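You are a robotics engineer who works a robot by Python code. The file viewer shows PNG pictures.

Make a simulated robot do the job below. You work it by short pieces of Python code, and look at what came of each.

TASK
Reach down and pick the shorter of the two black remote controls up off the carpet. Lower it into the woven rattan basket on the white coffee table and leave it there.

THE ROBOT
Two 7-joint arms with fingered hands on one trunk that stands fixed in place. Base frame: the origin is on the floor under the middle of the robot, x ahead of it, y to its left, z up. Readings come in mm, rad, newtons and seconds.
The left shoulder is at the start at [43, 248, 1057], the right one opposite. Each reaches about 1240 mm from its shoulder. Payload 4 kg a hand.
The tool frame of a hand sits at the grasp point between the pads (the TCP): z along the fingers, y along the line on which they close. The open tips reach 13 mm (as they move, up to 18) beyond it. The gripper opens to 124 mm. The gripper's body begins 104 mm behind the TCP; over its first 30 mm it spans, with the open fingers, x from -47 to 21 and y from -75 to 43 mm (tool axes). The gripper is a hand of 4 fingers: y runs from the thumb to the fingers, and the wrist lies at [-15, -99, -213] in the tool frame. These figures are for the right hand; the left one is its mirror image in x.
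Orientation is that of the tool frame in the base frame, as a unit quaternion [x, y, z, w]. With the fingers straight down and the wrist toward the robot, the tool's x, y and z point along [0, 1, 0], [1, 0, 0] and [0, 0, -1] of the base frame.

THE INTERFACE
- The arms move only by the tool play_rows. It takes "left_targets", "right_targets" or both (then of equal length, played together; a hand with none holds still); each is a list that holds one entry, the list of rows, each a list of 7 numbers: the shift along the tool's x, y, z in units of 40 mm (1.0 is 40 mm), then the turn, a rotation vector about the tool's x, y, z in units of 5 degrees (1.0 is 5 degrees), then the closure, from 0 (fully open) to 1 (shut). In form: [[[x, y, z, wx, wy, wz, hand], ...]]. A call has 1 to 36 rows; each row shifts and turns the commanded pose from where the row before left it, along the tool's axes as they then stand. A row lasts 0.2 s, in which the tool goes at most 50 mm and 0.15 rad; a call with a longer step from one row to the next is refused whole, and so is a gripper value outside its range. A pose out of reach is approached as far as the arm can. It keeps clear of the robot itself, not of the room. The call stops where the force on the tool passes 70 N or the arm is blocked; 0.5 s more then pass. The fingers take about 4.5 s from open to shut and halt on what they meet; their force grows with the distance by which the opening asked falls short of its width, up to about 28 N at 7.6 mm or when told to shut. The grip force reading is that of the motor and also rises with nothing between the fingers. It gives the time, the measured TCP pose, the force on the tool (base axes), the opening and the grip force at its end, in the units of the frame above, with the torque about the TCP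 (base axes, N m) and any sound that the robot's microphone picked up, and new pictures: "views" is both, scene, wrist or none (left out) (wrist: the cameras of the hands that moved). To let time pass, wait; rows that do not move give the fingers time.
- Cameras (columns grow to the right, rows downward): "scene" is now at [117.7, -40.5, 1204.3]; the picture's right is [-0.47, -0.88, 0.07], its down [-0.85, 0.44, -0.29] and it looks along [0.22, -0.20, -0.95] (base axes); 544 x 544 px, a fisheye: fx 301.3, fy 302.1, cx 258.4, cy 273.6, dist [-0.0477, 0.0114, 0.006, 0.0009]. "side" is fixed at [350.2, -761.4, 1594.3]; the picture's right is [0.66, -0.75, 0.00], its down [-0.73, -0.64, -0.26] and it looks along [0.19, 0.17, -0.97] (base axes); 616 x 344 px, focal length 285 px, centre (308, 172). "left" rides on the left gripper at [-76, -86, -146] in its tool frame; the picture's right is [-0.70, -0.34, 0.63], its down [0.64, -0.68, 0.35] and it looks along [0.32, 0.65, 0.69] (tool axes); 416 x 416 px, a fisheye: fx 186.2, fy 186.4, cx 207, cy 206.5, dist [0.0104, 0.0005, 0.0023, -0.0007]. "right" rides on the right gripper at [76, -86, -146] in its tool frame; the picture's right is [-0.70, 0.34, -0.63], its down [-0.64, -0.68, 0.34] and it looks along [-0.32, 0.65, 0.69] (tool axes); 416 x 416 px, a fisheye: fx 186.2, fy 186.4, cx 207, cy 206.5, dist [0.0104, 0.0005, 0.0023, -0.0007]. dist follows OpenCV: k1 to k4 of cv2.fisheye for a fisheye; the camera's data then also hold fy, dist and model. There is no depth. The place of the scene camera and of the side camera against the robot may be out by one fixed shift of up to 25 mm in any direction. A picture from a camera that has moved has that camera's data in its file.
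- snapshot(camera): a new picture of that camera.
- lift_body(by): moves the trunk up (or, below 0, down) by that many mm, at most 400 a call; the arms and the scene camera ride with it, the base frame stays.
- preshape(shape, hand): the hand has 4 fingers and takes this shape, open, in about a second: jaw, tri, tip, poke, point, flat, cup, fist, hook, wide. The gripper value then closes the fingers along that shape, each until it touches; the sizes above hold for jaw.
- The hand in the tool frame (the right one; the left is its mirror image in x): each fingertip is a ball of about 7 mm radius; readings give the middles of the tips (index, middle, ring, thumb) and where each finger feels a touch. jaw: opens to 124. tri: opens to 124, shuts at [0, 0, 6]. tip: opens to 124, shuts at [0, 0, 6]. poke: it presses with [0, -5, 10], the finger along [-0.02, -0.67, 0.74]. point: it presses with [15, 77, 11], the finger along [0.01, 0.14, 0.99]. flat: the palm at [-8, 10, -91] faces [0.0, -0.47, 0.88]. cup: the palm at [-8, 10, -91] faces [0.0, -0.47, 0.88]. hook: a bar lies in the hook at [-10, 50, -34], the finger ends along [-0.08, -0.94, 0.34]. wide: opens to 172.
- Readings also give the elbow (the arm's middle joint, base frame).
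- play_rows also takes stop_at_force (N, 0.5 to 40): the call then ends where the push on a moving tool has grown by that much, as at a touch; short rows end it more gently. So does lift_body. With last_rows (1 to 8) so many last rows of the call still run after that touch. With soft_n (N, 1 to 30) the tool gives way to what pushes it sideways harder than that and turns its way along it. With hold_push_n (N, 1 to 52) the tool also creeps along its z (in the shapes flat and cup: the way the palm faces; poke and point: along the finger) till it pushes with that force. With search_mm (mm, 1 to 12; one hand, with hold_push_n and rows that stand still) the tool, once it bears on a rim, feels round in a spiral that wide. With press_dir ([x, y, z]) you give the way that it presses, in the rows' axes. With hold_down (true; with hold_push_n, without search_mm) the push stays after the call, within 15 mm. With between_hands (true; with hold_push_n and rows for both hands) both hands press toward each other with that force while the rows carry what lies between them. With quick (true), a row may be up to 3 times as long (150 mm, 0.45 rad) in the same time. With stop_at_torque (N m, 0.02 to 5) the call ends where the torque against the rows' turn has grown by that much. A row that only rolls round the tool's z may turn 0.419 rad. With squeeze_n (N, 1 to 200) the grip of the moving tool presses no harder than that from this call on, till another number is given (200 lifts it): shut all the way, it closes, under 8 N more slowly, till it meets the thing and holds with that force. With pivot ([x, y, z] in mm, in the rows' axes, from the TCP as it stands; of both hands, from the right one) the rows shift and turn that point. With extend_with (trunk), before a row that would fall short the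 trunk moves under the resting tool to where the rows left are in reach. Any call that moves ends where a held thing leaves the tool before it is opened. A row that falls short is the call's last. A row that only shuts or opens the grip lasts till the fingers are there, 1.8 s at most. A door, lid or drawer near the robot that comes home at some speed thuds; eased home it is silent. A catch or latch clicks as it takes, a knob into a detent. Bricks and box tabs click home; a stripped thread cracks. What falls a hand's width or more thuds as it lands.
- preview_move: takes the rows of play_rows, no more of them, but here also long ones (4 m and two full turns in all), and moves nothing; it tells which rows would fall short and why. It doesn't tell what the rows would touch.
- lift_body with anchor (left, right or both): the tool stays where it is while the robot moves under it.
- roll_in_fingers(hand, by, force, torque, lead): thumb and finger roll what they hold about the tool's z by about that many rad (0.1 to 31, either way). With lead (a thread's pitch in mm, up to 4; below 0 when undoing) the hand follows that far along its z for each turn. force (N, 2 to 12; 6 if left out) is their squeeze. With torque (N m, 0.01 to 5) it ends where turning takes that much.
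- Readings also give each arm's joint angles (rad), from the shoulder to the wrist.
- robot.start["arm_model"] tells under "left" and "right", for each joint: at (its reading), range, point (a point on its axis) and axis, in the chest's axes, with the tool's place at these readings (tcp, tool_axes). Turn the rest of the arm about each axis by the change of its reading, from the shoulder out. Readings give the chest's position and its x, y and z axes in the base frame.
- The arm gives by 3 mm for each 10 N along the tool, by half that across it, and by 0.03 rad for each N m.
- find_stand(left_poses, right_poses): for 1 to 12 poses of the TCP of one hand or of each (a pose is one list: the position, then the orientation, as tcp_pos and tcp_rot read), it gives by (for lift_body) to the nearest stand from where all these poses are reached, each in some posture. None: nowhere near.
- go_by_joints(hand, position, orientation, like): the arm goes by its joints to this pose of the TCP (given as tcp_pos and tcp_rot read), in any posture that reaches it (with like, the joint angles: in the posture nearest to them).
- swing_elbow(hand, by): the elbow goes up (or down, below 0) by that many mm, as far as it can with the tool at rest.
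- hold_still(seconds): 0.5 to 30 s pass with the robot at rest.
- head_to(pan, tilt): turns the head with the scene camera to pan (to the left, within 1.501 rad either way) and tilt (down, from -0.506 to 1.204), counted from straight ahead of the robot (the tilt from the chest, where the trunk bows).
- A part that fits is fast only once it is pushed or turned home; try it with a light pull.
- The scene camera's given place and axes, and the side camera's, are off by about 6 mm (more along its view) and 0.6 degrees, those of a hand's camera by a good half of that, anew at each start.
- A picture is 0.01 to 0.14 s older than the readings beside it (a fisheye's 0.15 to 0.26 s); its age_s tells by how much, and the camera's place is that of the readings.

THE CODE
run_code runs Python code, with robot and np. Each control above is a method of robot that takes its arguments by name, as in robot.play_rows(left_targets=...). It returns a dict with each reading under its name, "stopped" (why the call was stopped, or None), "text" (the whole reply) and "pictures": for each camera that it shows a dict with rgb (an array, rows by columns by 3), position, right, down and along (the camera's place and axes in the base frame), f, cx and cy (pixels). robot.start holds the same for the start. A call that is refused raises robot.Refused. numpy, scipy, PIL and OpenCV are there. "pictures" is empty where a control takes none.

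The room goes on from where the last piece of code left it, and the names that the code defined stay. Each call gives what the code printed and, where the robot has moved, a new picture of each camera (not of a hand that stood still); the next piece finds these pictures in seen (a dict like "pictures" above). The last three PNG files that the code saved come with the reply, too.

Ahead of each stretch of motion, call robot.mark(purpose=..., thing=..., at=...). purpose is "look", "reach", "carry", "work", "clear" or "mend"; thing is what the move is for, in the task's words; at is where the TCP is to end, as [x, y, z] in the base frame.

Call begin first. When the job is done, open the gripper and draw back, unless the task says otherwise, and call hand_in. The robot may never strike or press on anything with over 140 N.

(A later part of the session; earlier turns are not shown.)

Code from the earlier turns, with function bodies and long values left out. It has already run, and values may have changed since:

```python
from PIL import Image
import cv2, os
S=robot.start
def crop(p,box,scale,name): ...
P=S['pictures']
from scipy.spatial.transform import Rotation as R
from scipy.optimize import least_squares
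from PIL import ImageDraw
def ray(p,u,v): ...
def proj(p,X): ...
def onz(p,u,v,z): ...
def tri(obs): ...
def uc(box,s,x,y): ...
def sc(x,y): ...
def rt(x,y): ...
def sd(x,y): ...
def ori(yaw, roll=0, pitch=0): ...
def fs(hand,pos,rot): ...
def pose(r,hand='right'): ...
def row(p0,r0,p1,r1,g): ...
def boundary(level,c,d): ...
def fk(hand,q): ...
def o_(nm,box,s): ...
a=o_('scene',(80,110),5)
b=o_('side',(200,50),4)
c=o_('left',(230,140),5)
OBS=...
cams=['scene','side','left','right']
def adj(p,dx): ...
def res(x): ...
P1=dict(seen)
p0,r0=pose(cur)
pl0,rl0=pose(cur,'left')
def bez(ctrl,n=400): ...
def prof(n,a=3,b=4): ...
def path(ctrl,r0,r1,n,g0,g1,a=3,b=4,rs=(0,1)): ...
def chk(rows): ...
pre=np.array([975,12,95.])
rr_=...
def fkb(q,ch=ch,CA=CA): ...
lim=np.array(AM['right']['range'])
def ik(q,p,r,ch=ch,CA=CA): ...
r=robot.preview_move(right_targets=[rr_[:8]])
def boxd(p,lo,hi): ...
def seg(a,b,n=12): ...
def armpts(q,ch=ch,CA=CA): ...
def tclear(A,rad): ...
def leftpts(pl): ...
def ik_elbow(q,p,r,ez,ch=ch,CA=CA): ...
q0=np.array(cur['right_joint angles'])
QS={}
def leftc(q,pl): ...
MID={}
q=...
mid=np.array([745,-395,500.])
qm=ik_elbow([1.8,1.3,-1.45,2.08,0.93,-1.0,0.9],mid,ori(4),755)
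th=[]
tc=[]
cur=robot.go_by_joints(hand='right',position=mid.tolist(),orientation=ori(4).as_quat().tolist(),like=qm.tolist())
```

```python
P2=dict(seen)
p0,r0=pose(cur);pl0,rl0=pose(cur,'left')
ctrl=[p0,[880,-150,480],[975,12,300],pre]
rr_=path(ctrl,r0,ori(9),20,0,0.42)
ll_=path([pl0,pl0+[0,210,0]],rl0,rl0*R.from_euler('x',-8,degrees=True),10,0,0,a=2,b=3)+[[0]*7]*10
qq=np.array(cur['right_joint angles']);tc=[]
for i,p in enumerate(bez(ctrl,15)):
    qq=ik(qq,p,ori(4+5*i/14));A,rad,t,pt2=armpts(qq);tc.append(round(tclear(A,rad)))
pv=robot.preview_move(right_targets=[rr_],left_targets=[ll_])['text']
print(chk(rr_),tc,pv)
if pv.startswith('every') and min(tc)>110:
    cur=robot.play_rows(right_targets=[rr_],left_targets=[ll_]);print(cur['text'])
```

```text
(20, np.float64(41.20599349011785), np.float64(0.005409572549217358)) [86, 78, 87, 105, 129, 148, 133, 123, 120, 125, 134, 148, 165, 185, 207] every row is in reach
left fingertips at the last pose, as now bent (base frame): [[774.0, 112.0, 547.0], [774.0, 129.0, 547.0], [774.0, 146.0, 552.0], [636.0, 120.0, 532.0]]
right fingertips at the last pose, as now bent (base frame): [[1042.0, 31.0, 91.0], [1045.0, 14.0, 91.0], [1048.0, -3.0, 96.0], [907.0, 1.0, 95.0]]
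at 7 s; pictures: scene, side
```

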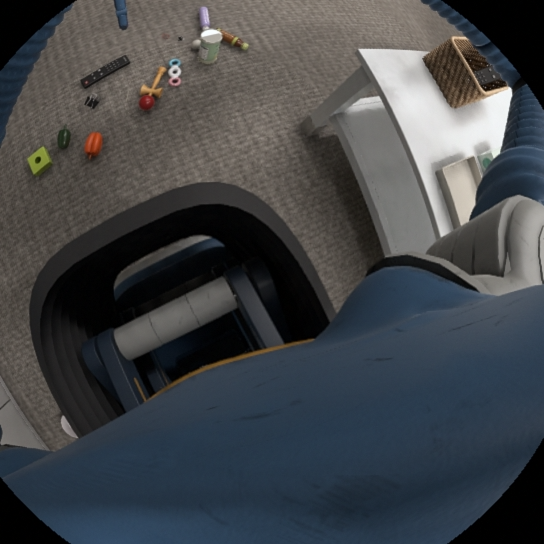

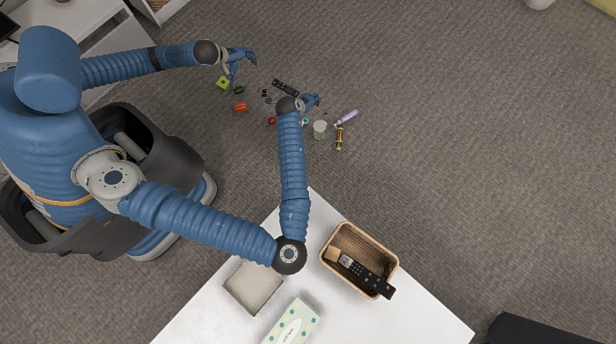

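```python
robot.mark(purpose="reach",thing="the shorter black remote control",at=[975,12,18])
cur=robot.play_rows(right_targets=[rr_],left_targets=[ll_]);print(cur['text'])
```

```text
t: 12.5
left_tcp_pos: [704.1, 121.0, 543.1]
left_tcp_rot: [0.706, 0.704, 0.049, 0.051]
left_contact_force: [0.3, -0.6, -0.1]
left_ft_torque: [-0.01, -0.04, 0.04]
left_grip_width: 123.6
left_finger_force: 0.0
left_shape: jaw
left_fingertips: [[-7.9, 69.4, 4.7], [9.6, 68.9, 5.0], [26.1, 70.2, -0.3], [0.1, -69.4, 0.9]]
left_joint angles: [1.283, 0.59, -0.759, 2.302, 0.394, -1.815, 0.963]
left_elbow: [433.2, 514.3, 487.2]
right_tcp_pos: [976.3, 11.8, 97.1]
right_tcp_rot: [0.651, 0.76, 0.001, 0.002]
right_contact_force: [-1.1, -0.1, -0.6]
right_ft_torque: [-0.02, -0.01, -0.01]
right_grip_width: 71.5
right_finger_force: 0.1
right_shape: jaw
right_fingertips: [[7.6, 43.0, 5.1], [-8.3, 42.6, 4.8], [-24.7, 43.8, 0.1], [0.5, -44.1, 4.7]]
right_joint angles: [1.531, 0.185, -1.527, 0.906, 0.555, -0.716, 0.998]
right_elbow: [546.4, -307.9, 514.6]
left joints allow a turn about the tool's z of: [4.363, -0.349]
right joints allow a turn about the tool's z of: [1.222, -0.349]
trunk travel left (down, up): [0.0, 477.0]
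chest position: [82.8, 1.2, 813.9]
chest axes: [[0.8552, -0.0006, -0.5182], [0.0, 1.0, -0.0013], [0.5182, 0.0011, 0.8552]]
head pan, tilt: [-0.501, 1.133]
at 12 s; pictures: scene, right, left, side
```

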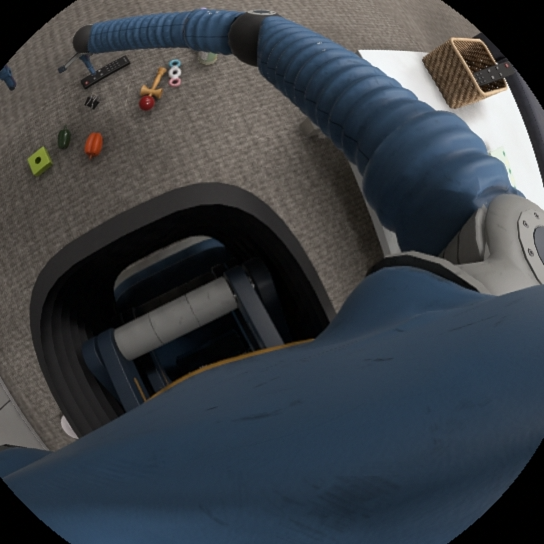

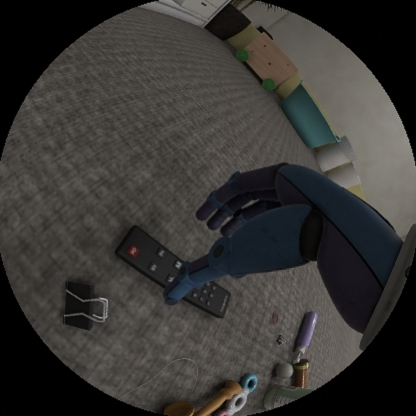

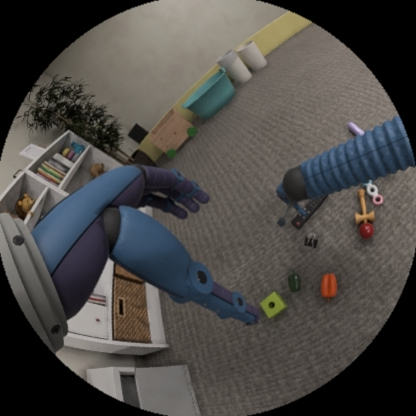

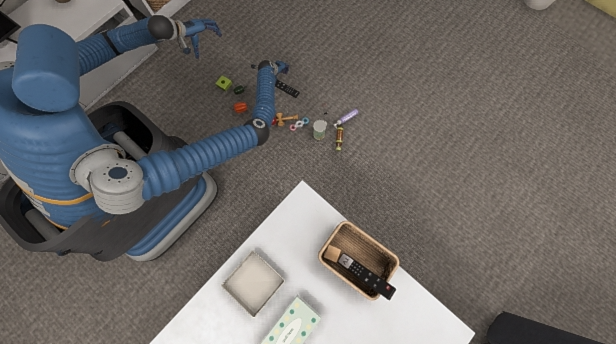

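```python
P3=dict(seen)
def cropg(p,box,scale,name,gam=0.6,lines=(),dots=()):
    A=(255*(np.asarray(p['rgb'])/255.)**gam).astype(np.uint8)
    im=Image.fromarray(A).crop(box);im=im.resize((int(im.width*scale),int(im.height*scale)),Image.BICUBIC)
    d=ImageDraw.Draw(im)
    f=lambda X:tuple((proj(p,X)+0.5-np.array(box[:2]))*scale)
    for L,col in lines:
        for a_,b_ in zip(L[:-1],L[1:]): d.line([f(X) for X in seg(np.array(a_,float),np.array(b_,float),10)],fill=col,width=1)
    for X,col in dots:
        x,y=f(X);d.ellipse([x-3,y-3,x+3,y+3],outline=col)
    im.save(name)
p0,r0=pose(cur)
cropg(P3['right'],(100,190,250,330),7,'a.png',dots=[(p0+r0.apply(t),'yellow') for t in cur['right_fingertips']])
cropg(P2['right'],(35,120,115,190),12,'b.png')
```

```text
at 12 s; pictures: a.png, b.png
```

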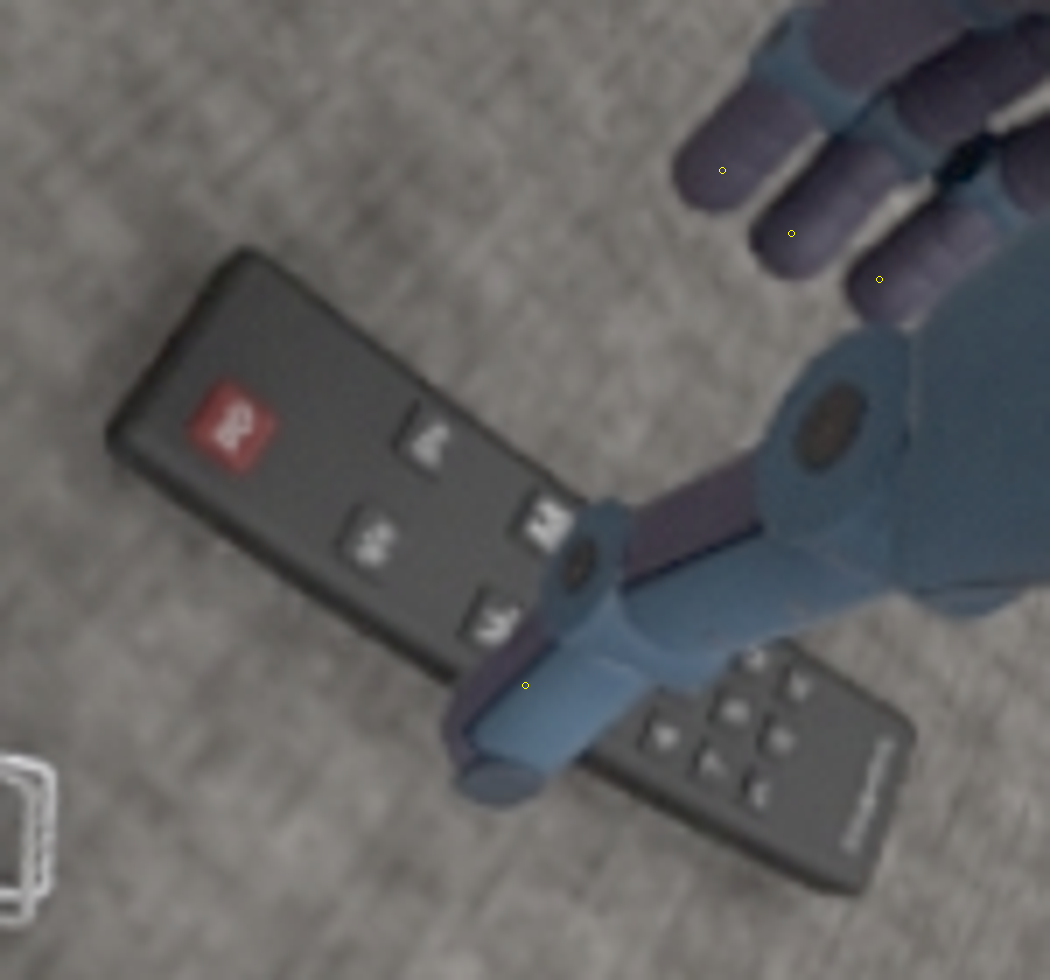

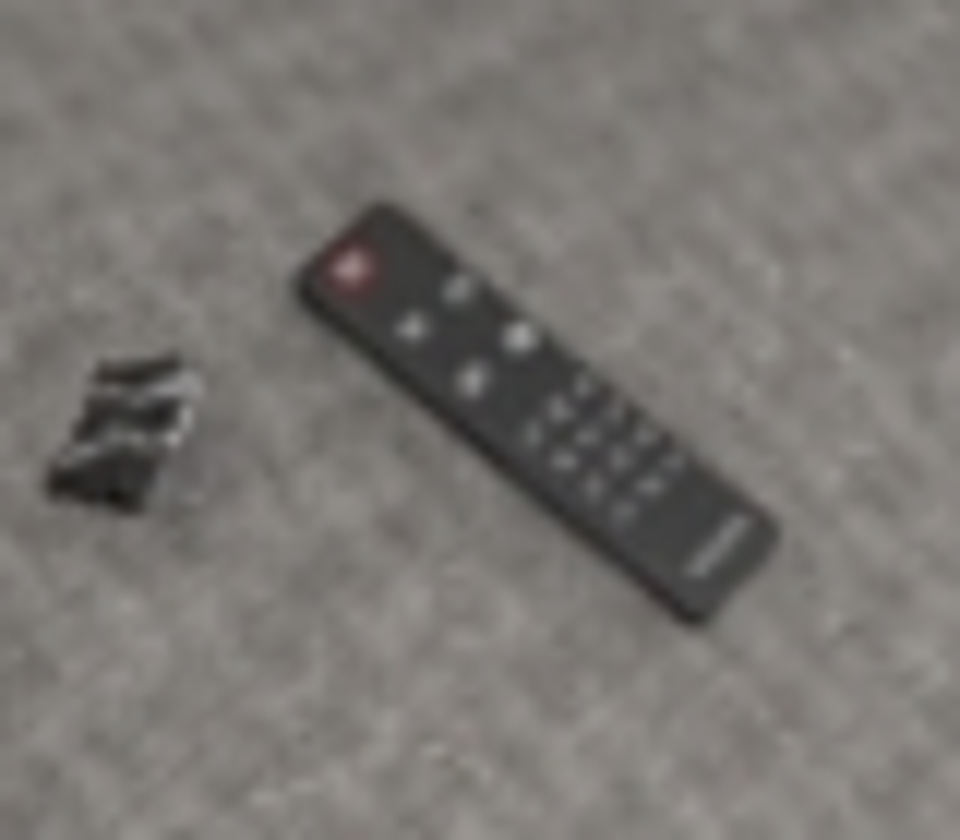

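```python
s3=robot.snapshot(camera='right');print(s3['text']);p3=s3['pictures']['right']
e=lambda x,y:(P3['right'],*uc((100,190),7,x,y));f2=lambda x,y:(P2['right'],*uc((35,120),12,x,y));l1=lambda x,y:(P1['left'],*uc((225,190),11,x,y));r1=lambda x,y:(P1['right'],*uc((25,100),11,x,y))
for k,o in {'red':[e(234,426),f2(350,266),l1(231,549),r1(277,174)],'k1':[e(432,443),f2(459,287),l1(263,457),r1(353,183)],'k2':[e(375,545),f2(412,328),l1(295,491),r1(318,210)],'k3':[e(550,523),f2(519,334),l1(313,399),r1(393,215)],'k4':[e(498,622),f2(473,379),l1(349,438),r1(358,239)]}.items():
    print(k,*tri(o),tri(o[:2]))
for z in (10,15):
    Wc=np.array([onz(*e(*q),z) for q in [(245,240),(922,728),(862,885),(118,425)]]);print(z,Wc, r0.inv().apply(Wc-p0))
Wb=np.array([onz(*e(*q),0) for q in [(100,445),(450,683),(580,765),(855,903)]]);print(Wb,r0.inv().apply(Wb-p0))
cropg(p3,(100,190,250,330),7,'a.png',dots=[(p0+r0.apply(t),'yellow') for t in cur['right_fingertips']])
```

```text
taken
red [947.8  47.3  38.2] [2.4, 3.3, 4.7, 3.2] (array([947.9,  49.1,  41.8]), [0.8, 0.8])
k1 [971.7  19.5  37.4] [2.5, 3.4, 5.2, 2.1] (array([972.2,  21.7,  40.2]), [0.3, 0.3])
k2 [950.8  16.1  37. ] [2.4, 3.3, 5.4, 3.2] (array([951.3,  18.4,  39.7]), [0.5, 0.5])
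k3 [977.2  -7.4  36.1] [2.6, 4.3, 5.8, 3.2] (array([977.5,  -4.6,  39.7]), [0.2, 0.2])
k4 [955.7 -10.5  35.6] [3.0, 3.1, 6.1, 3.3] (array([956.9,  -8.1,  37.6]), [0.6, 0.6])
10 [[ 987.6   67.7   10. ]
 [1018.9 -129.2   10. ]
 [ 975.3 -133.2   10. ]
 [ 943.7   60.4   10. ]] [[  53.7   19.4   87.1]
 [-145.8   20.    87.4]
 [-143.   -23.6   87.3]
 [  53.2  -25.1   86.9]]
15 [[ 985.3   67.8   15. ]
 [1015.9 -124.9   15. ]
 [ 973.3 -128.8   15. ]
 [ 942.3   60.7   15. ]] [[  54.1   17.1   82.1]
 [-141.    17.8   82.4]
 [-138.3  -24.9   82.2]
 [  53.7  -26.4   81.9]]
[[ 941.2   59.7    0. ]
 [ 954.8  -22.3    0. ]
 [ 959.5  -57.     0. ]
 [ 974.5 -142.6    0. ]] [[  52.9  -27.7   96.9]
 [ -30.3  -26.9   97. ]
 [ -65.2  -27.6   97.1]
 [-152.2  -25.9   97.3]]
at 12 s; pictures: a.png
```

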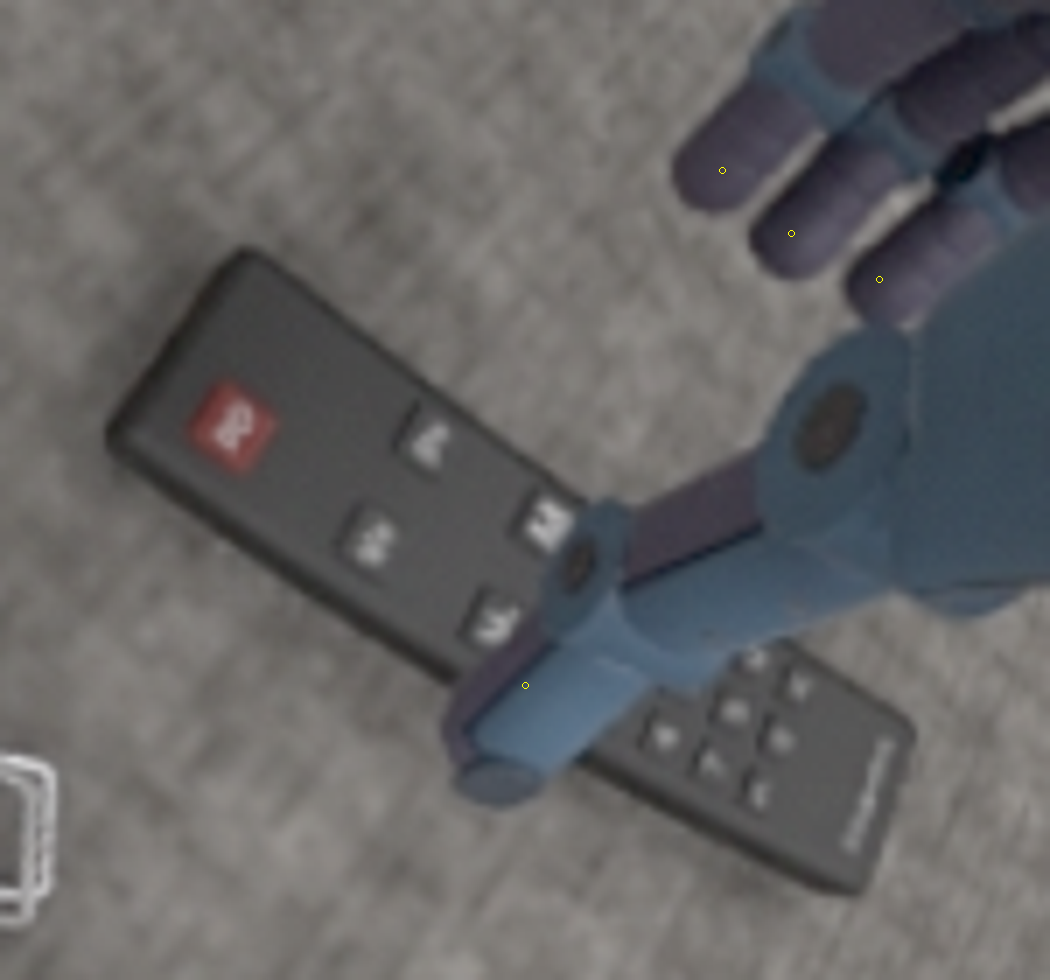

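```python
cropg(P3['right'],(150,296,330,416),6,'a.png')
cropg(P2['right'],(0,150,250,340),4.4,'b.png',dots=[(np.array([745.0,-394.5,499.6])+R.from_quat([0.683,0.731,-0.001,-0.001]).apply(t),'yellow') for t in S['right_fingertips']])
cropg(P1['right'],(15,105,155,215),7,'c.png')
```

```text
at 12 s; pictures: a.png, b.png, c.png
```

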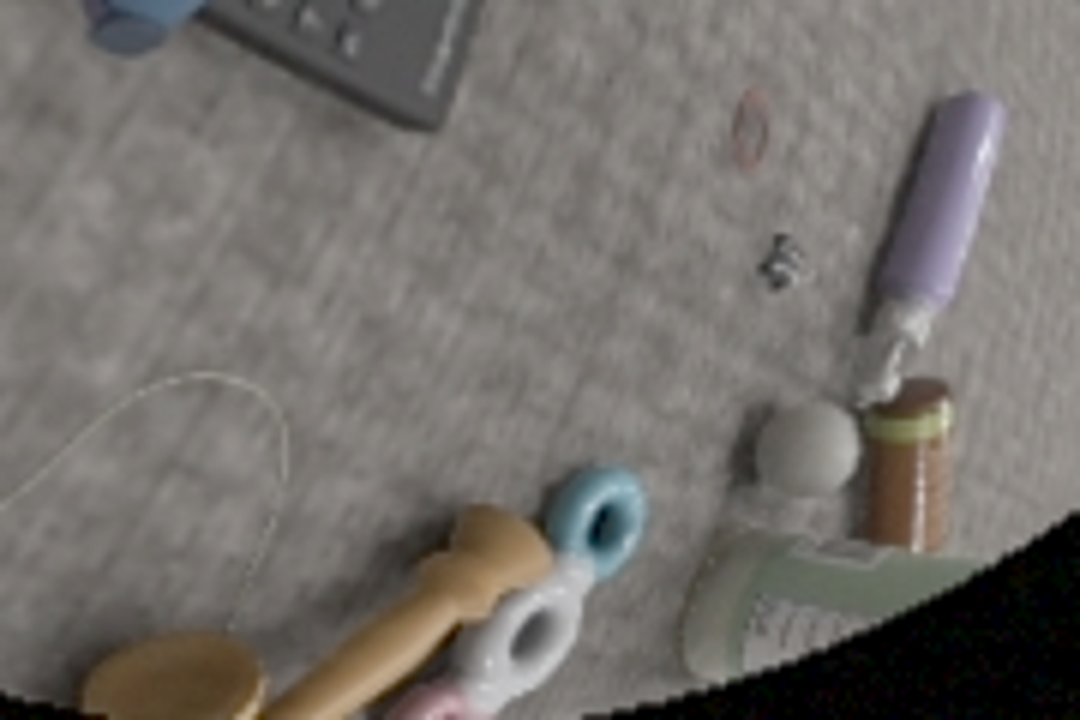

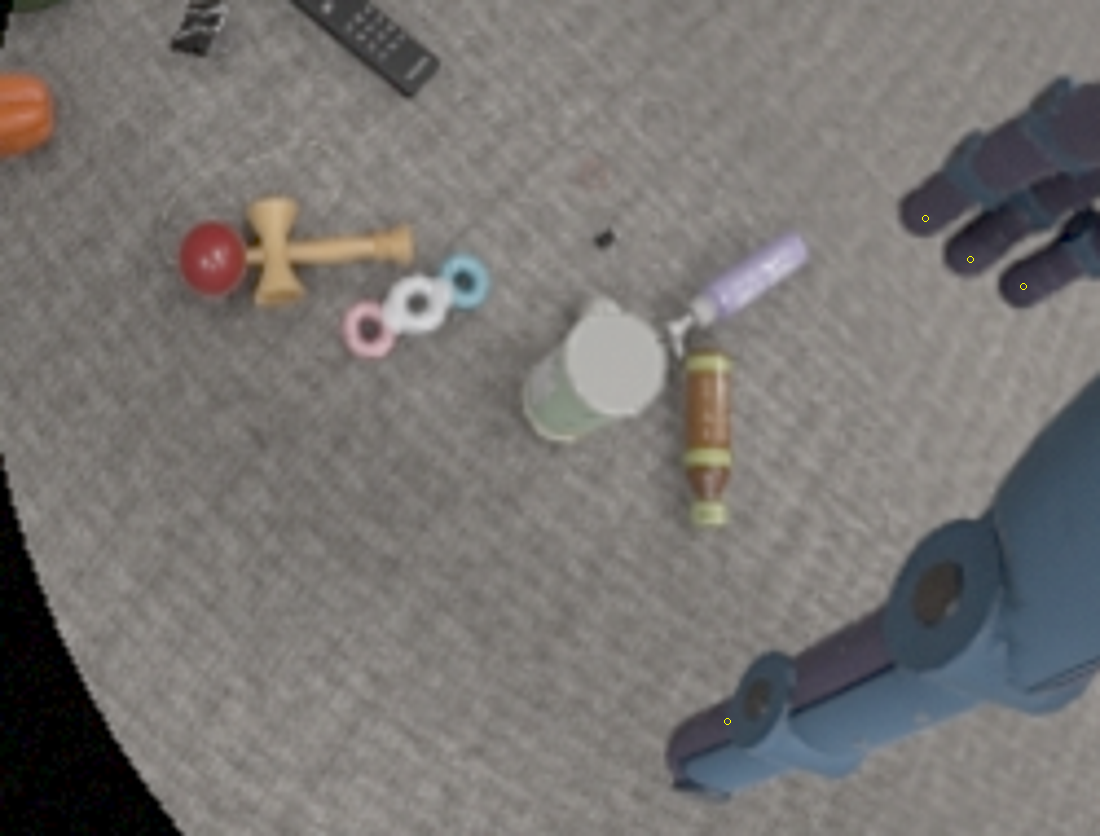

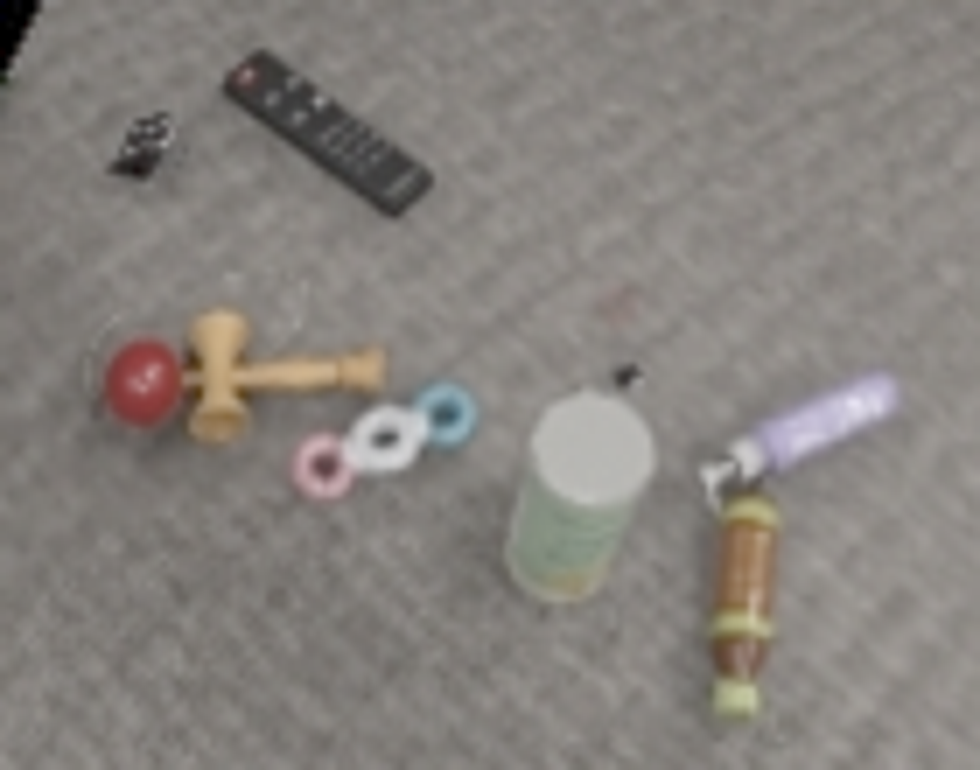

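```python
cropg(P1['left'],(230,125,375,320),5,'a.png')
cropg(P1['scene'],(60,0,260,165),5,'b.png')
cropg(P3['left'],(250,150,400,320),6,'c.png')
```

```text
at 12 s; pictures: a.png, b.png, c.png
```

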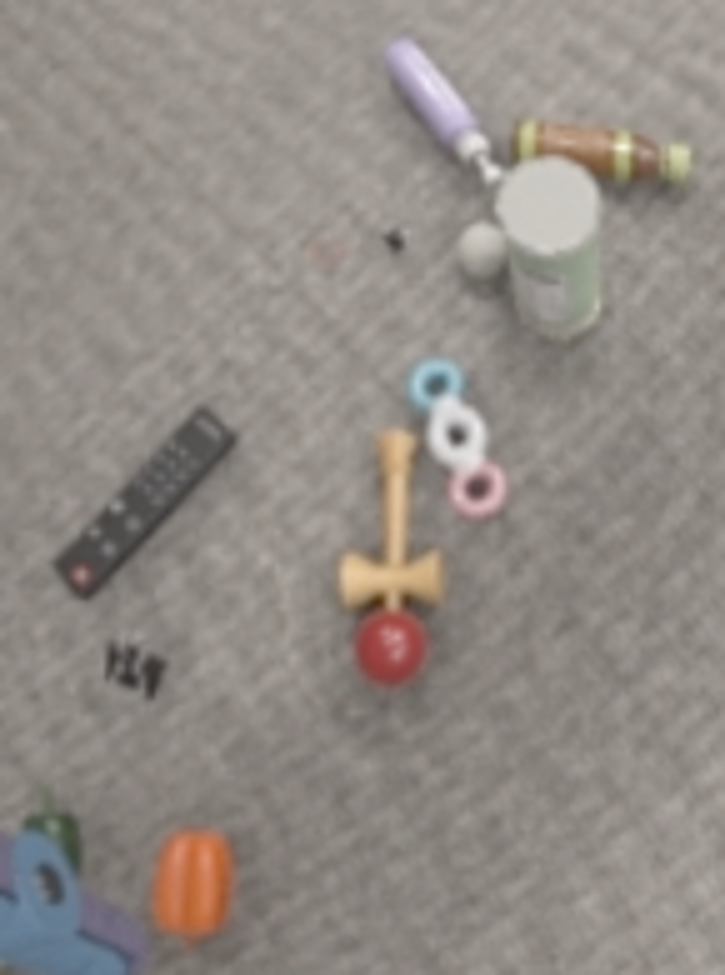

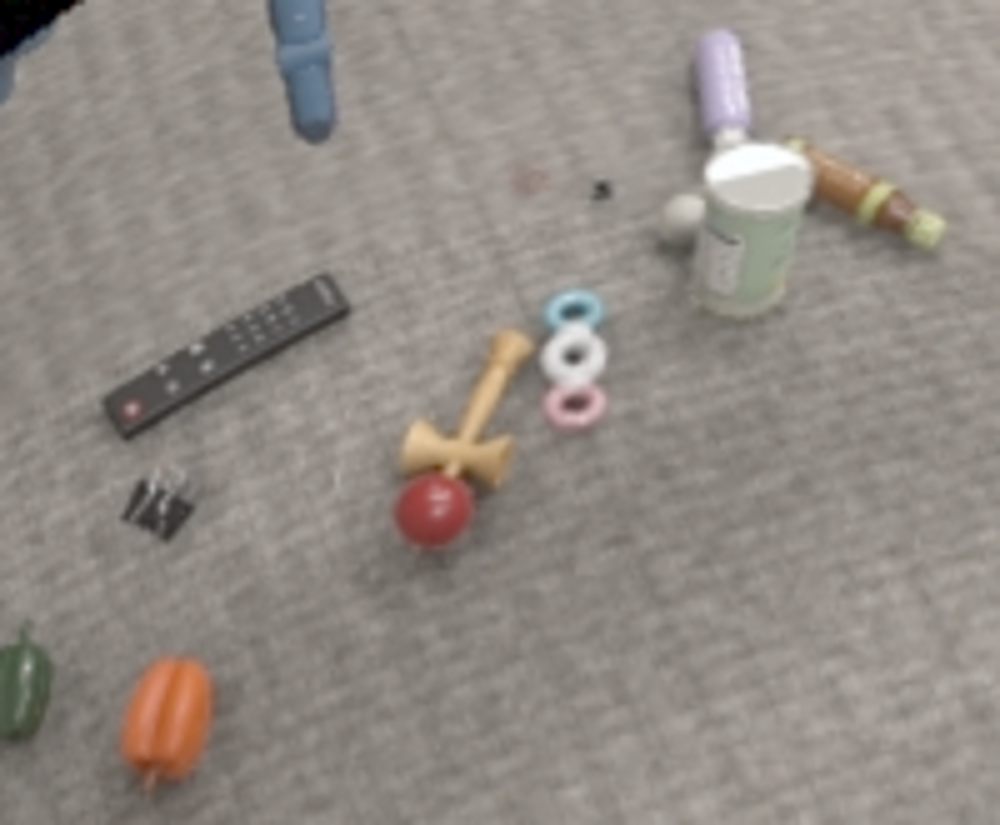

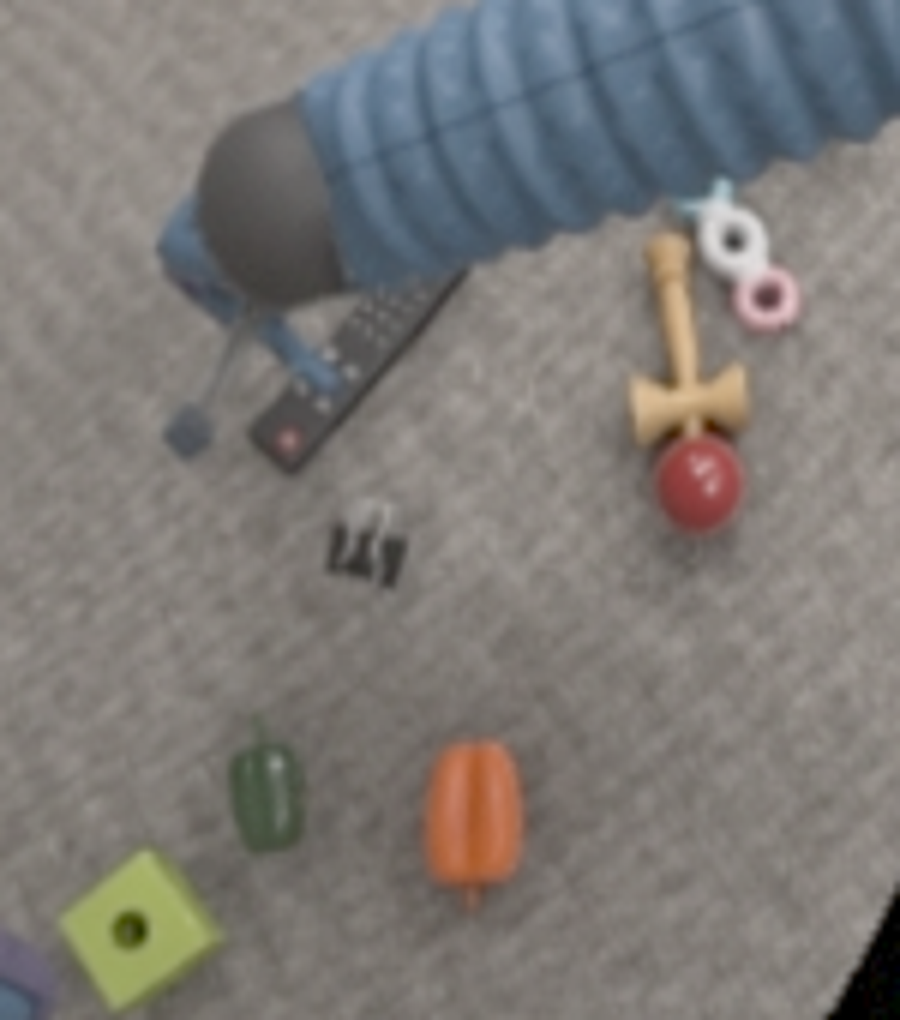

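```python
V={'scene':P['scene'],'side':P['side'],'left':P['left'],'right':P['right'],'scene1':P1['scene'],'left1':P1['left'],'right1':P1['right'],'right2':P2['right'],'right3':P3['right'],'left3':P3['left']}
O={k:list(v) for k,v in OBS.items() if k not in('clip','rcen')}
def add(k,*o): O.setdefault(k,[]).extend(o)
r3=o_('right3',(150,296),6);r3b=o_('right3',(100,190),7);r2=o_('right2',(0,150),4.4);r2b=o_('right2',(35,120),12);r1_=o_('right1',(15,105),7);r1b=o_('right1',(25,100),11)
l1_=o_('left1',(230,125),5);l1b=o_('left1',(225,190),11);s1=o_('scene1',(60,0),5);s1b=o_('scene1',(65,40),9);l3=o_('left3',(250,150),6)
add('ball',r2(212,259),r1b(116,656),l1_(391,648),s1(433,510),l3(699,483))
add('blue',r3(598,520),r2(464,281),r1_(445,413),l1_(437,385),s1(574,312))
add('white',r3(527,638),r2(417,304),r1_(386,438),l1_(457,434),s1(574,355),l3(733,240))
add('pink',r2(370,329),r1_(324,466),l1_(478,488),s1(575,404),l3(767,297))
add('dot',r3(781,262),r2(605,239),r1_(627,376),l1_(395,240),s1(601,189))
add('band',r3(750,130),r2(593,174),r1_(618,301),l1_(326,252),s1(529,180))
add('pp',r3(806,448),l1_(483,249),c(503,283))
add('lid',r2(615,364),r1_(593,448),l1_(547,205),s1(757,177))
add('knob',r2(709,514),r1_(736,697),l1_(678,161),s1(926,229))
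add('orange',l1_(194,884),s1(169,719),l3(474,813)); add('green',l3(268,796))
add('hole',l3(131,931),a(130,746),b(93,128))
add('rbtn',r3b(234,426),r2b(350,266),l1b(231,549),r1b(277,174),s1b(192,376),l3(288,440))
add('s1',r3b(432,443),r2b(459,287),l1b(263,457),r1b(353,183),s1b(246,305))
add('s2',r3b(375,545),r2b(412,328),l1b(295,491),r1b(318,210),s1b(265,336))
add('s3',r3b(550,523),r2b(519,334),l1b(313,399),r1b(393,215),s1b(309,266))
add('s4',r3b(498,622),r2b(473,379),l1b(349,438),r1b(358,239),s1b(328,299))
add('logo',r3b(868,796),r2b(718,547),l1b(514,228),r1b(520,346),s1b(540,167))
nm2=list(O)
def adjc(p,dx,sh=np.zeros(3)):
    M=np.array([p['right'],p['down'],p['along']]).T
    M2=M@R.from_rotvec(np.radians(dx[3:6])).as_matrix()
    q=dict(p);q['position']=p['position']+M@dx[:3]+sh;q['right'],q['down'],q['along']=M2.T
    return q
KN2=[('right3',*uc((100,190),7,x,y),p0+r0.apply(t)) for (x,y),t in zip([(713,172),(791,239),(884,288)],cur['right_fingertips'])]
def calcam(p,kind,x=None):
    x=CAL if x is None else x
    i=cams.index(kind);return adjc(p,x[3+6*i:9+6*i],x[:3] if i<2 else np.zeros(3))
def res2(x,floor):
    D=x[3:27].reshape(4,6);X=x[27:].reshape(-1,3);out=list(x[:3]/12)
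    for i in range(4):
        s=1 if i<2 else .6
        out+=list(D[i,:3]/(np.array([4,4,7])*s))+list(D[i,3:]/(0.45*s))
    C={n:calcam(p,n.rstrip('0123456789'),x) for n,p in V.items()}
    for k,Xk in zip(nm2,X):
        w=0.3 if k not in('A','B','C','D','baseA','baseD','low1','low2','cube1','cube2','tc1','tc2','topR','topL','lab1','lab2') else 1.0
        for n,u,v in O[k]: out+=list((proj(C[n],Xk)-[u,v])/w)
    for n,u,v,Xk in KN2: out+=list((proj(C[n],Xk)-[u,v])/1.2)
    if floor: out.append((X[nm2.index('band')][2]-1)/1)
    res2.C=C
    return np.array(out)
X0=np.array([tri([(V[n],u,v) for n,u,v in O[k]])[0] for k in nm2])
for floor in (1,0):
    f=least_squares(res2,np.r_[np.zeros(27),X0.ravel()],loss='soft_l1',args=(floor,),x_scale='jac',max_nfev=25); res2(f.x,floor)
    CAL=f.x[:27].copy();XB=dict(zip(nm2,f.x[27:].reshape(-1,3)));CC=res2.C
    print('floor',floor,f.cost,np.round(CAL,2).tolist())
    print({k:v.round(1).tolist() for k,v in XB.items()})
```

```text
floor 1 119.26552070543053 [-12.65, -3.59, 21.29, -24.15, -3.62, 3.84, -0.51, 0.68, 0.58, 6.58, -0.18, 0.21, -0.12, -0.2, 0.78, -15.89, -1.74, 4.95, -0.01, 1.03, 0.39, 0.33, -2.11, 6.24, -0.66, -0.07, 0.45]
{'ball': [754.3, -117.6, 34.7], 'blue': [890.2, -264.1, 15.1], 'white': [847.7, -249.8, 19.5], 'pink': [807.6, -236.1, 16.8], 'dot': [1007.1, -325.3, 11.3], 'lid': [876.4, -384.0, 137.2], 'orange': [695.0, 89.7, 32.8], 'green': [777.4, 183.3, 28.2], 'rbtn': [955.3, 47.7, 30.7], 'knob': [871.8, -530.5, 32.4], 'A': [490.7, -807.2, 572.8], 'B': [509.0, -1033.8, 567.7], 'C': [348.3, -1042.6, 569.1], 'D': [334.2, -818.2, 574.9], 'red': [409.5, -1049.3, 604.4], 'topR': [423.8, -1070.9, 608.8], 'topL': [380.8, -1074.2, 610.1], 'k1': [409.7, -1016.2, 581.1], 'k2': [387.4, -1017.9, 580.7], 'k3': [407.9, -987.5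, 559.6], 'k4': [384.9, -989.6, 559.3], 'lab1': [409.7, -922.3, 505.4], 'lab2': [372.7, -926.3, 502.4], 'low1': [406.7, -883.4, 472.1], 'low2': [371.8, -886.9, 486.5], 'cube1': [407.3, -862.9, 507.9], 'cube2': [362.5, -878.8, 507.0], 'baseA': [493.0, -810.5, 443.0], 'baseD': [334.8, -816.6, 444.6], 'tc1': [528.1, -569.8, 444.6], 'tc2': [500.5, -1426.9, 449.8], 'band': [1045.4, -279.6, 7.7], 'pp': [940.4, -367.7, 24.7], 'hole': [748.8, 287.6, 45.1], 's1': [979.1, 19.1, 29.5], 's2': [957.7, 16.0, 29.6], 's3': [984.2, -8.2, 28.7], 's4': [962.8, -11.0, 28.2], 'logo': [986.4, -106.5, 26.1]}
floor 0 109.08737979115553 [-17.4, -1.37, 27.27, -22.94, -3.96, 3.78, -0.5, 0.64, 0.5, 5.69, -0.39, 1.04, -0.11, -0.17, 0.7, -20.54, -0.4, -0.6, -0.16, 1.09, 0.34, 0.29, -2.91, -2.6, -0.59, -0.02, 0.38]
{'ball': [749.3, -115.3, 41.5], 'blue': [885.2, -261.5, 22.0], 'white': [842.7, -247.2, 26.3], 'pink': [802.8, -233.5, 23.5], 'dot': [1002.1, -322.5, 18.4], 'lid': [871.7, -381.2, 144.0], 'orange': [689.8, 91.8, 39.3], 'green': [771.7, 185.4, 34.9], 'rbtn': [949.7, 50.2, 37.5], 'knob': [867.4, -527.8, 39.0], 'A': [486.2, -804.2, 579.8], 'B': [504.8, -1030.5, 574.9], 'C': [344.4, -1039.4, 576.3], 'D': [330.0, -815.3, 581.9], 'red': [405.5, -1046.1, 611.6], 'topR': [419.8, -1067.5, 616.0], 'topL': [376.8, -1070.9, 617.3], 'k1': [405.7, -1013.0, 588.2], 'k2': [383.4, -1014.8, 587.8], 'k3': [403.8, -984.3, 566.8], 'k4': [380.9, -986.5, 566.5], 'lab1': [405.5, -919.3, 512.5], 'lab2': [368.7, -923.4, 509.6], 'low1': [402.5, -880.5, 479.2], 'low2': [367.7, -884.0, 493.6], 'cube1': [403.1, -860.0, 514.9], 'cube2': [358.4, -875.9, 514.0], 'baseA': [488.7, -807.6, 450.2], 'baseD': [330.7, -813.8, 451.8], 'tc1': [523.4, -567.1, 452.0], 'tc2': [497.0, -1423.0, 457.5], 'band': [1039.8, -276.1, 15.9], 'pp':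 [935.5, -364.5, 32.0], 'hole': [743.1, 289.5, 51.7], 's1': [973.6, 21.7, 36.4], 's2': [952.2, 18.5, 36.5], 's3': [978.8, -5.7, 35.7], 's4': [957.3, -8.5, 35.1], 'logo': [981.1, -103.8, 33.0]}
at 12 s; pictures: none, as the robot has not moved
```

```python
VN=list(V)
def res3(x):
    D=x[3:27].reshape(4,6);E=x[27:27+6*len(VN)].reshape(-1,6);X=x[27+6*len(VN):].reshape(-1,3);out=list(x[:3]/12)
    for i in range(4):
        s=1 if i<2 else .6
        out+=list(D[i,:3]/(np.array([4,4,7])*s))+list(D[i,3:]/(0.45*s))
    out+=list((E/np.array([1.5,1.5,1.5,.25,.25,.25])).ravel())
    C={n:adjc(calcam(V[n],n.rstrip('0123456789'),x),E[i]) for i,n in enumerate(VN)}
    o2=[]
    for k,Xk in zip(nm2,X):
        w=0.3 if k not in('A','B','C','D','baseA','baseD','low1','low2','cube1','cube2','tc1','tc2','topR','topL','lab1','lab2') else 1.0
        for n,u,v in O[k]: o2+=list((proj(C[n],Xk)-[u,v])/w)
    for n,u,v,Xk in KN2: o2+=list((proj(calcam(V[n],'right',x),Xk)-[u,v])/1.2)
    o2=np.array(o2);o2=np.sign(o2)*np.sqrt(2*(np.sqrt(1+o2**2)-1))
    res3.C=C
    return np.r_[out,o2]
f=least_squares(res3,np.r_[np.zeros(27+6*len(VN)),X0.ravel()],x_scale='jac',max_nfev=15);res3(f.x)
CAL=f.x[:27].copy();XB=dict(zip(nm2,f.x[27+6*len(VN):].reshape(-1,3)));CC=res3.C
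print(f.cost,np.round(CAL,2).tolist());print(dict(zip(VN,np.round(f.x[27:27+6*len(VN)].reshape(-1,6),2).tolist())))
print({k:v.round(1).tolist() for k,v in XB.items()})
zt=XB['logo'][2]
Wc=np.array([onz(CC['right3'],*uc((100,190),7,*q),zt) for q in [(245,240),(922,728),(862,885),(118,425)]]);print(Wc, r0.inv().apply(Wc-p0))
Wb=np.array([onz(CC['right3'],*uc((100,190),7,*q),XB['band'][2]+2) for q in [(100,445),(450,683),(580,765),(855,903)]]);print(r0.inv().apply(Wb-p0))
```

```text
38.58990583034149 [-6.14, -5.12, 9.89, -1.46, -2.14, -3.08, -0.3, 0.11, -0.09, -0.26, 1.79, -3.22, -0.02, 0.01, 0.23, -1.02, 1.2, 0.1, 0.05, 0.05, -0.18, -0.16, -0.81, 5.43, -0.16, 0.2, -0.01]
{'scene': [-0.1, 0.02, -0.66, 0.03, 0.0, 0.04], 'side': [-0.04, 0.25, -0.15, -0.0, 0.0, 0.07], 'left': [0.57, 0.39, 0.52, -0.03, 0.13, 0.04], 'right': [-0.41, 0.53, 0.75, -0.05, -0.05, 0.09], 'scene1': [-0.1, -0.32, 0.52, -0.13, 0.03, -0.07], 'left1': [-0.8, -0.23, 0.07, 0.12, -0.23, -0.18], 'right1': [0.75, -0.17, -0.21, 0.13, 0.14, 0.05], 'right2': [0.07, -0.09, 0.85, -0.16, 0.07, -0.09], 'right3': [-0.05, -0.17, -0.9, -0.1, 0.05, -0.07], 'left3': [-0.16, 0.31, -0.58, -0.04, 0.13, -0.02]}
{'ball': [754.4, -122.7, 37.0], 'blue': [892.2, -266.8, 17.2], 'white': [849.4, -253.0, 21.0], 'pink': [809.0, -239.6, 18.6], 'dot': [1009.7, -326.6, 14.5], 'lid': [877.6, -386.1, 140.5], 'orange': [693.1, 82.8, 34.6], 'green': [773.1, 175.7, 31.5], 'rbtn': [955.6, 46.3, 29.3], 'knob': [876.9, -532.9, 32.4], 'A': [493.6, -807.3, 577.4], 'B': [513.7, -1031.2, 572.6], 'C': [355.0, -1040.9, 573.5], 'D': [339.2, -819.2, 578.5], 'red': [415.4, -1047.1, 608.6], 'topR': [429.6, -1068.2, 613.1], 'topL': [387.2, -1071.9, 614.2], 'k1': [415.4, -1014.3, 585.5], 'k2': [393.4, -1016.2, 585.0], 'k3': [413.5, -986.1, 564.2], 'k4':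 [390.8, -988.3, 563.9], 'lab1': [415.0, -921.7, 510.6], 'lab2': [378.6, -926.0, 507.6], 'low1': [412.0, -883.4, 477.2], 'low2': [377.4, -887.0, 491.4], 'cube1': [412.2, -863.1, 512.5], 'cube2': [368.1, -879.0, 511.5], 'baseA': [496.6, -810.9, 449.1], 'baseD': [340.5, -817.8, 450.1], 'tc1': [528.9, -572.9, 451.5], 'tc2': [509.8, -1421.0, 455.8], 'band': [1047.7, -279.3, 12.3], 'pp': [943.5, -367.9, 28.8], 'hole': [744.9, 280.6, 44.6], 's1': [979.7, 18.0, 29.5], 's2': [958.1, 14.6, 29.4], 's3': [985.0, -9.4, 29.0], 's4': [963.5, -12.6, 28.2], 'logo': [988.0, -108.2, 27.0]}
[[ 982.    66.6   27. ]
 [1010.5 -114.4   27. ]
 [ 970.5 -118.    27. ]
 [ 941.8   60.1   27. ]] [[  53.4   13.7   70.1]
 [-129.9   14.1   70.4]
 [-127.2  -25.9   70.2]
 [  53.1  -26.9   69.9]]
[[  52.5  -28.5   82.5]
 [ -25.   -27.9   82.7]
 [ -57.6  -28.7   82.7]
 [-139.   -27.3   82.9]]
at 12 s; pictures: none, as the robot has not moved
```

```python
gp=p0+r0.apply([0,-6.3,0]);gp[2]=24.0
rows=path([p0,[gp[0],gp[1],70],gp],r0,ori(9),16,0.42,0.48,a=1,b=6)
print(chk(rows),robot.preview_move(right_targets=[rows])['text'])
robot.mark(purpose="reach",thing="the shorter black remote control",at=gp.round().tolist())
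cur=robot.play_rows(right_targets=[rows],stop_at_force=4);print(cur['text'])
```

```text
(16, np.float64(5.881400156805804), np.float64(0.0004255678995982011)) every row is in reach
right fingertips at the last pose, as now bent (base frame): [[1010.0, 26.0, 18.0], [1013.0, 9.0, 18.0], [1016.0, -7.0, 23.0], [925.0, 4.0, 18.0]]
t: 16.2
left_tcp_pos: [704.3, 120.7, 543.0]
left_tcp_rot: [0.706, 0.704, 0.049, 0.051]
left_contact_force: [0.1, -0.1, -0.8]
left_ft_torque: [0.0, -0.01, 0.0]
left_grip_width: 123.6
left_finger_force: 0.0
left_shape: jaw
left_fingertips: [[-7.9, 69.4, 4.7], [9.6, 68.9, 5.0], [26.1, 70.2, -0.3], [0.1, -69.4, 0.9]]
left_joint angles: [1.285, 0.588, -0.759, 2.302, 0.394, -1.817, 0.963]
left_elbow: [434.0, 513.1, 484.9]
right_tcp_pos: [969.7, 9.9, 23.0]
right_tcp_rot: [0.646, 0.763, 0.0, 0.001]
right_contact_force: [-0.4, -0.1, -0.2]
right_ft_torque: [0.03, 0.01, -0.03]
right_grip_width: 65.3
right_finger_force: 0.0
right_shape: jaw
right_fingertips: [[7.8, 39.6, 5.1], [-9.2, 39.9, 5.2], [-25.8, 41.3, 0.3], [0.4, -41.3, 6.0]]
right_joint angles: [1.471, 0.091, -1.539, 0.684, 0.555, -0.572, 0.956]
right_elbow: [530.5, -258.3, 487.3]
right joints allow a turn about the tool's z of: [0.873, -0.175]
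trunk travel left (down, up): [0.0, 477.0]
chest position: [82.9, 1.5, 813.5]
chest axes: [[0.8549, -0.0008, -0.5188], [0.0, 1.0, -0.0016], [0.5188, 0.0013, 0.8549]]
head pan, tilt: [-0.501, 1.133]
at 16 s; pictures: scene, right, side
```

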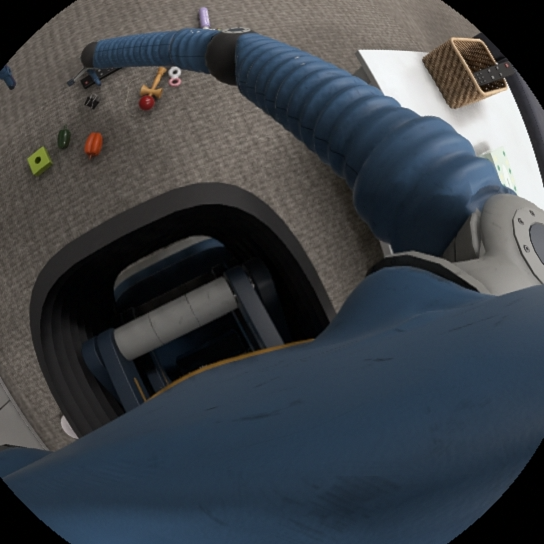

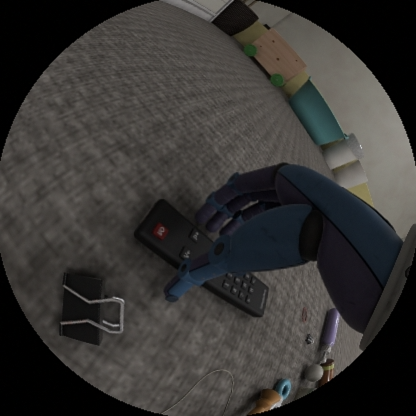

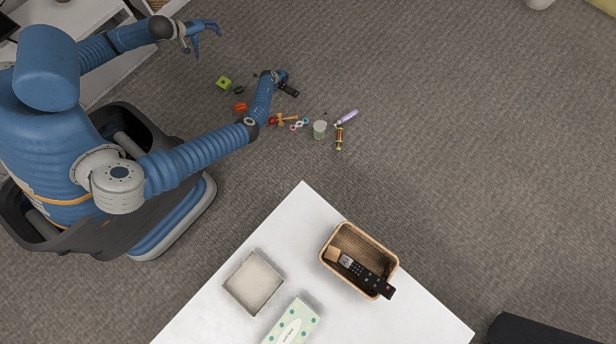

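```python
P4=dict(seen);p4,r4=pose(cur)
c4=calcam(P4['right'],'right');c3=calcam(P3['right'],'right')
cropg(c4,(120,185,280,325),7,'a.png',lines=[(list(Wc)+[Wc[0]],'lime')],dots=[(p4+r4.apply(t),'yellow') for t in cur['right_fingertips']]+[(XB[k],'cyan') for k in('rbtn','s1','s2','logo')])
def projN(p,X):
    d=X-np.array(p['position']);c=d@np.array([p['right'],p['down'],p['along']]).T
    if p.get('model')=='fisheye':
        k=p['dist'];r=np.hypot(c[...,0],c[...,1]);t=np.arctan2(r,c[...,2]);s=t*(1+k[0]*t**2+k[1]*t**4+k[2]*t**6+k[3]*t**8)/r
    else: s=1/c[...,2]
    return (p['cx']+p['f']*c[...,0]*s).astype(np.float32),(p['cy']+p.get('fy',p['f'])*c[...,1]*s).astype(np.float32)
def ortho(p,xs,ys,z):
    X=np.stack([*np.meshgrid(xs,ys),np.full((len(ys),len(xs)),z)],-1);u,v=projN(p,X)
    return cv2.remap(np.asarray(p['rgb']).astype(np.float32),u,v,cv2.INTER_LINEAR)
def sweep(pa,pb,xs,ys,zs,hp=6):
    out=[]
    for z in zs:
        I=[ortho(p,xs,ys,z).mean(2) for p in(pa,pb)];I=[cv2.GaussianBlur(i,(0,0),1)-cv2.GaussianBlur(i,(0,0),hp) for i in I]
        out.append(np.corrcoef(I[0].ravel(),I[1].ravel())[0,1])
    return zs[int(np.argmax(out))],round(max(out),2)
zs=np.arange(-15,45,1.)
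print('carpet',sweep(c3,c4,np.arange(930,1050.),np.arange(90,180.),zs),sweep(c3,c4,np.arange(820,905.),np.arange(-80,10.),zs),sweep(c3,c4,np.arange(1020,1120.),np.arange(60,160.),zs))
print('red key',sweep(c3,c4,np.arange(944,972.),np.arange(33,59.),zs))
```

```text
carpet (np.float64(4.0), np.float64(0.55)) (np.float64(-12.0), np.float64(0.9)) (np.float64(1.0), np.float64(0.53))
red key (np.float64(14.0), np.float64(0.63))
at 16 s; pictures: a.png
```

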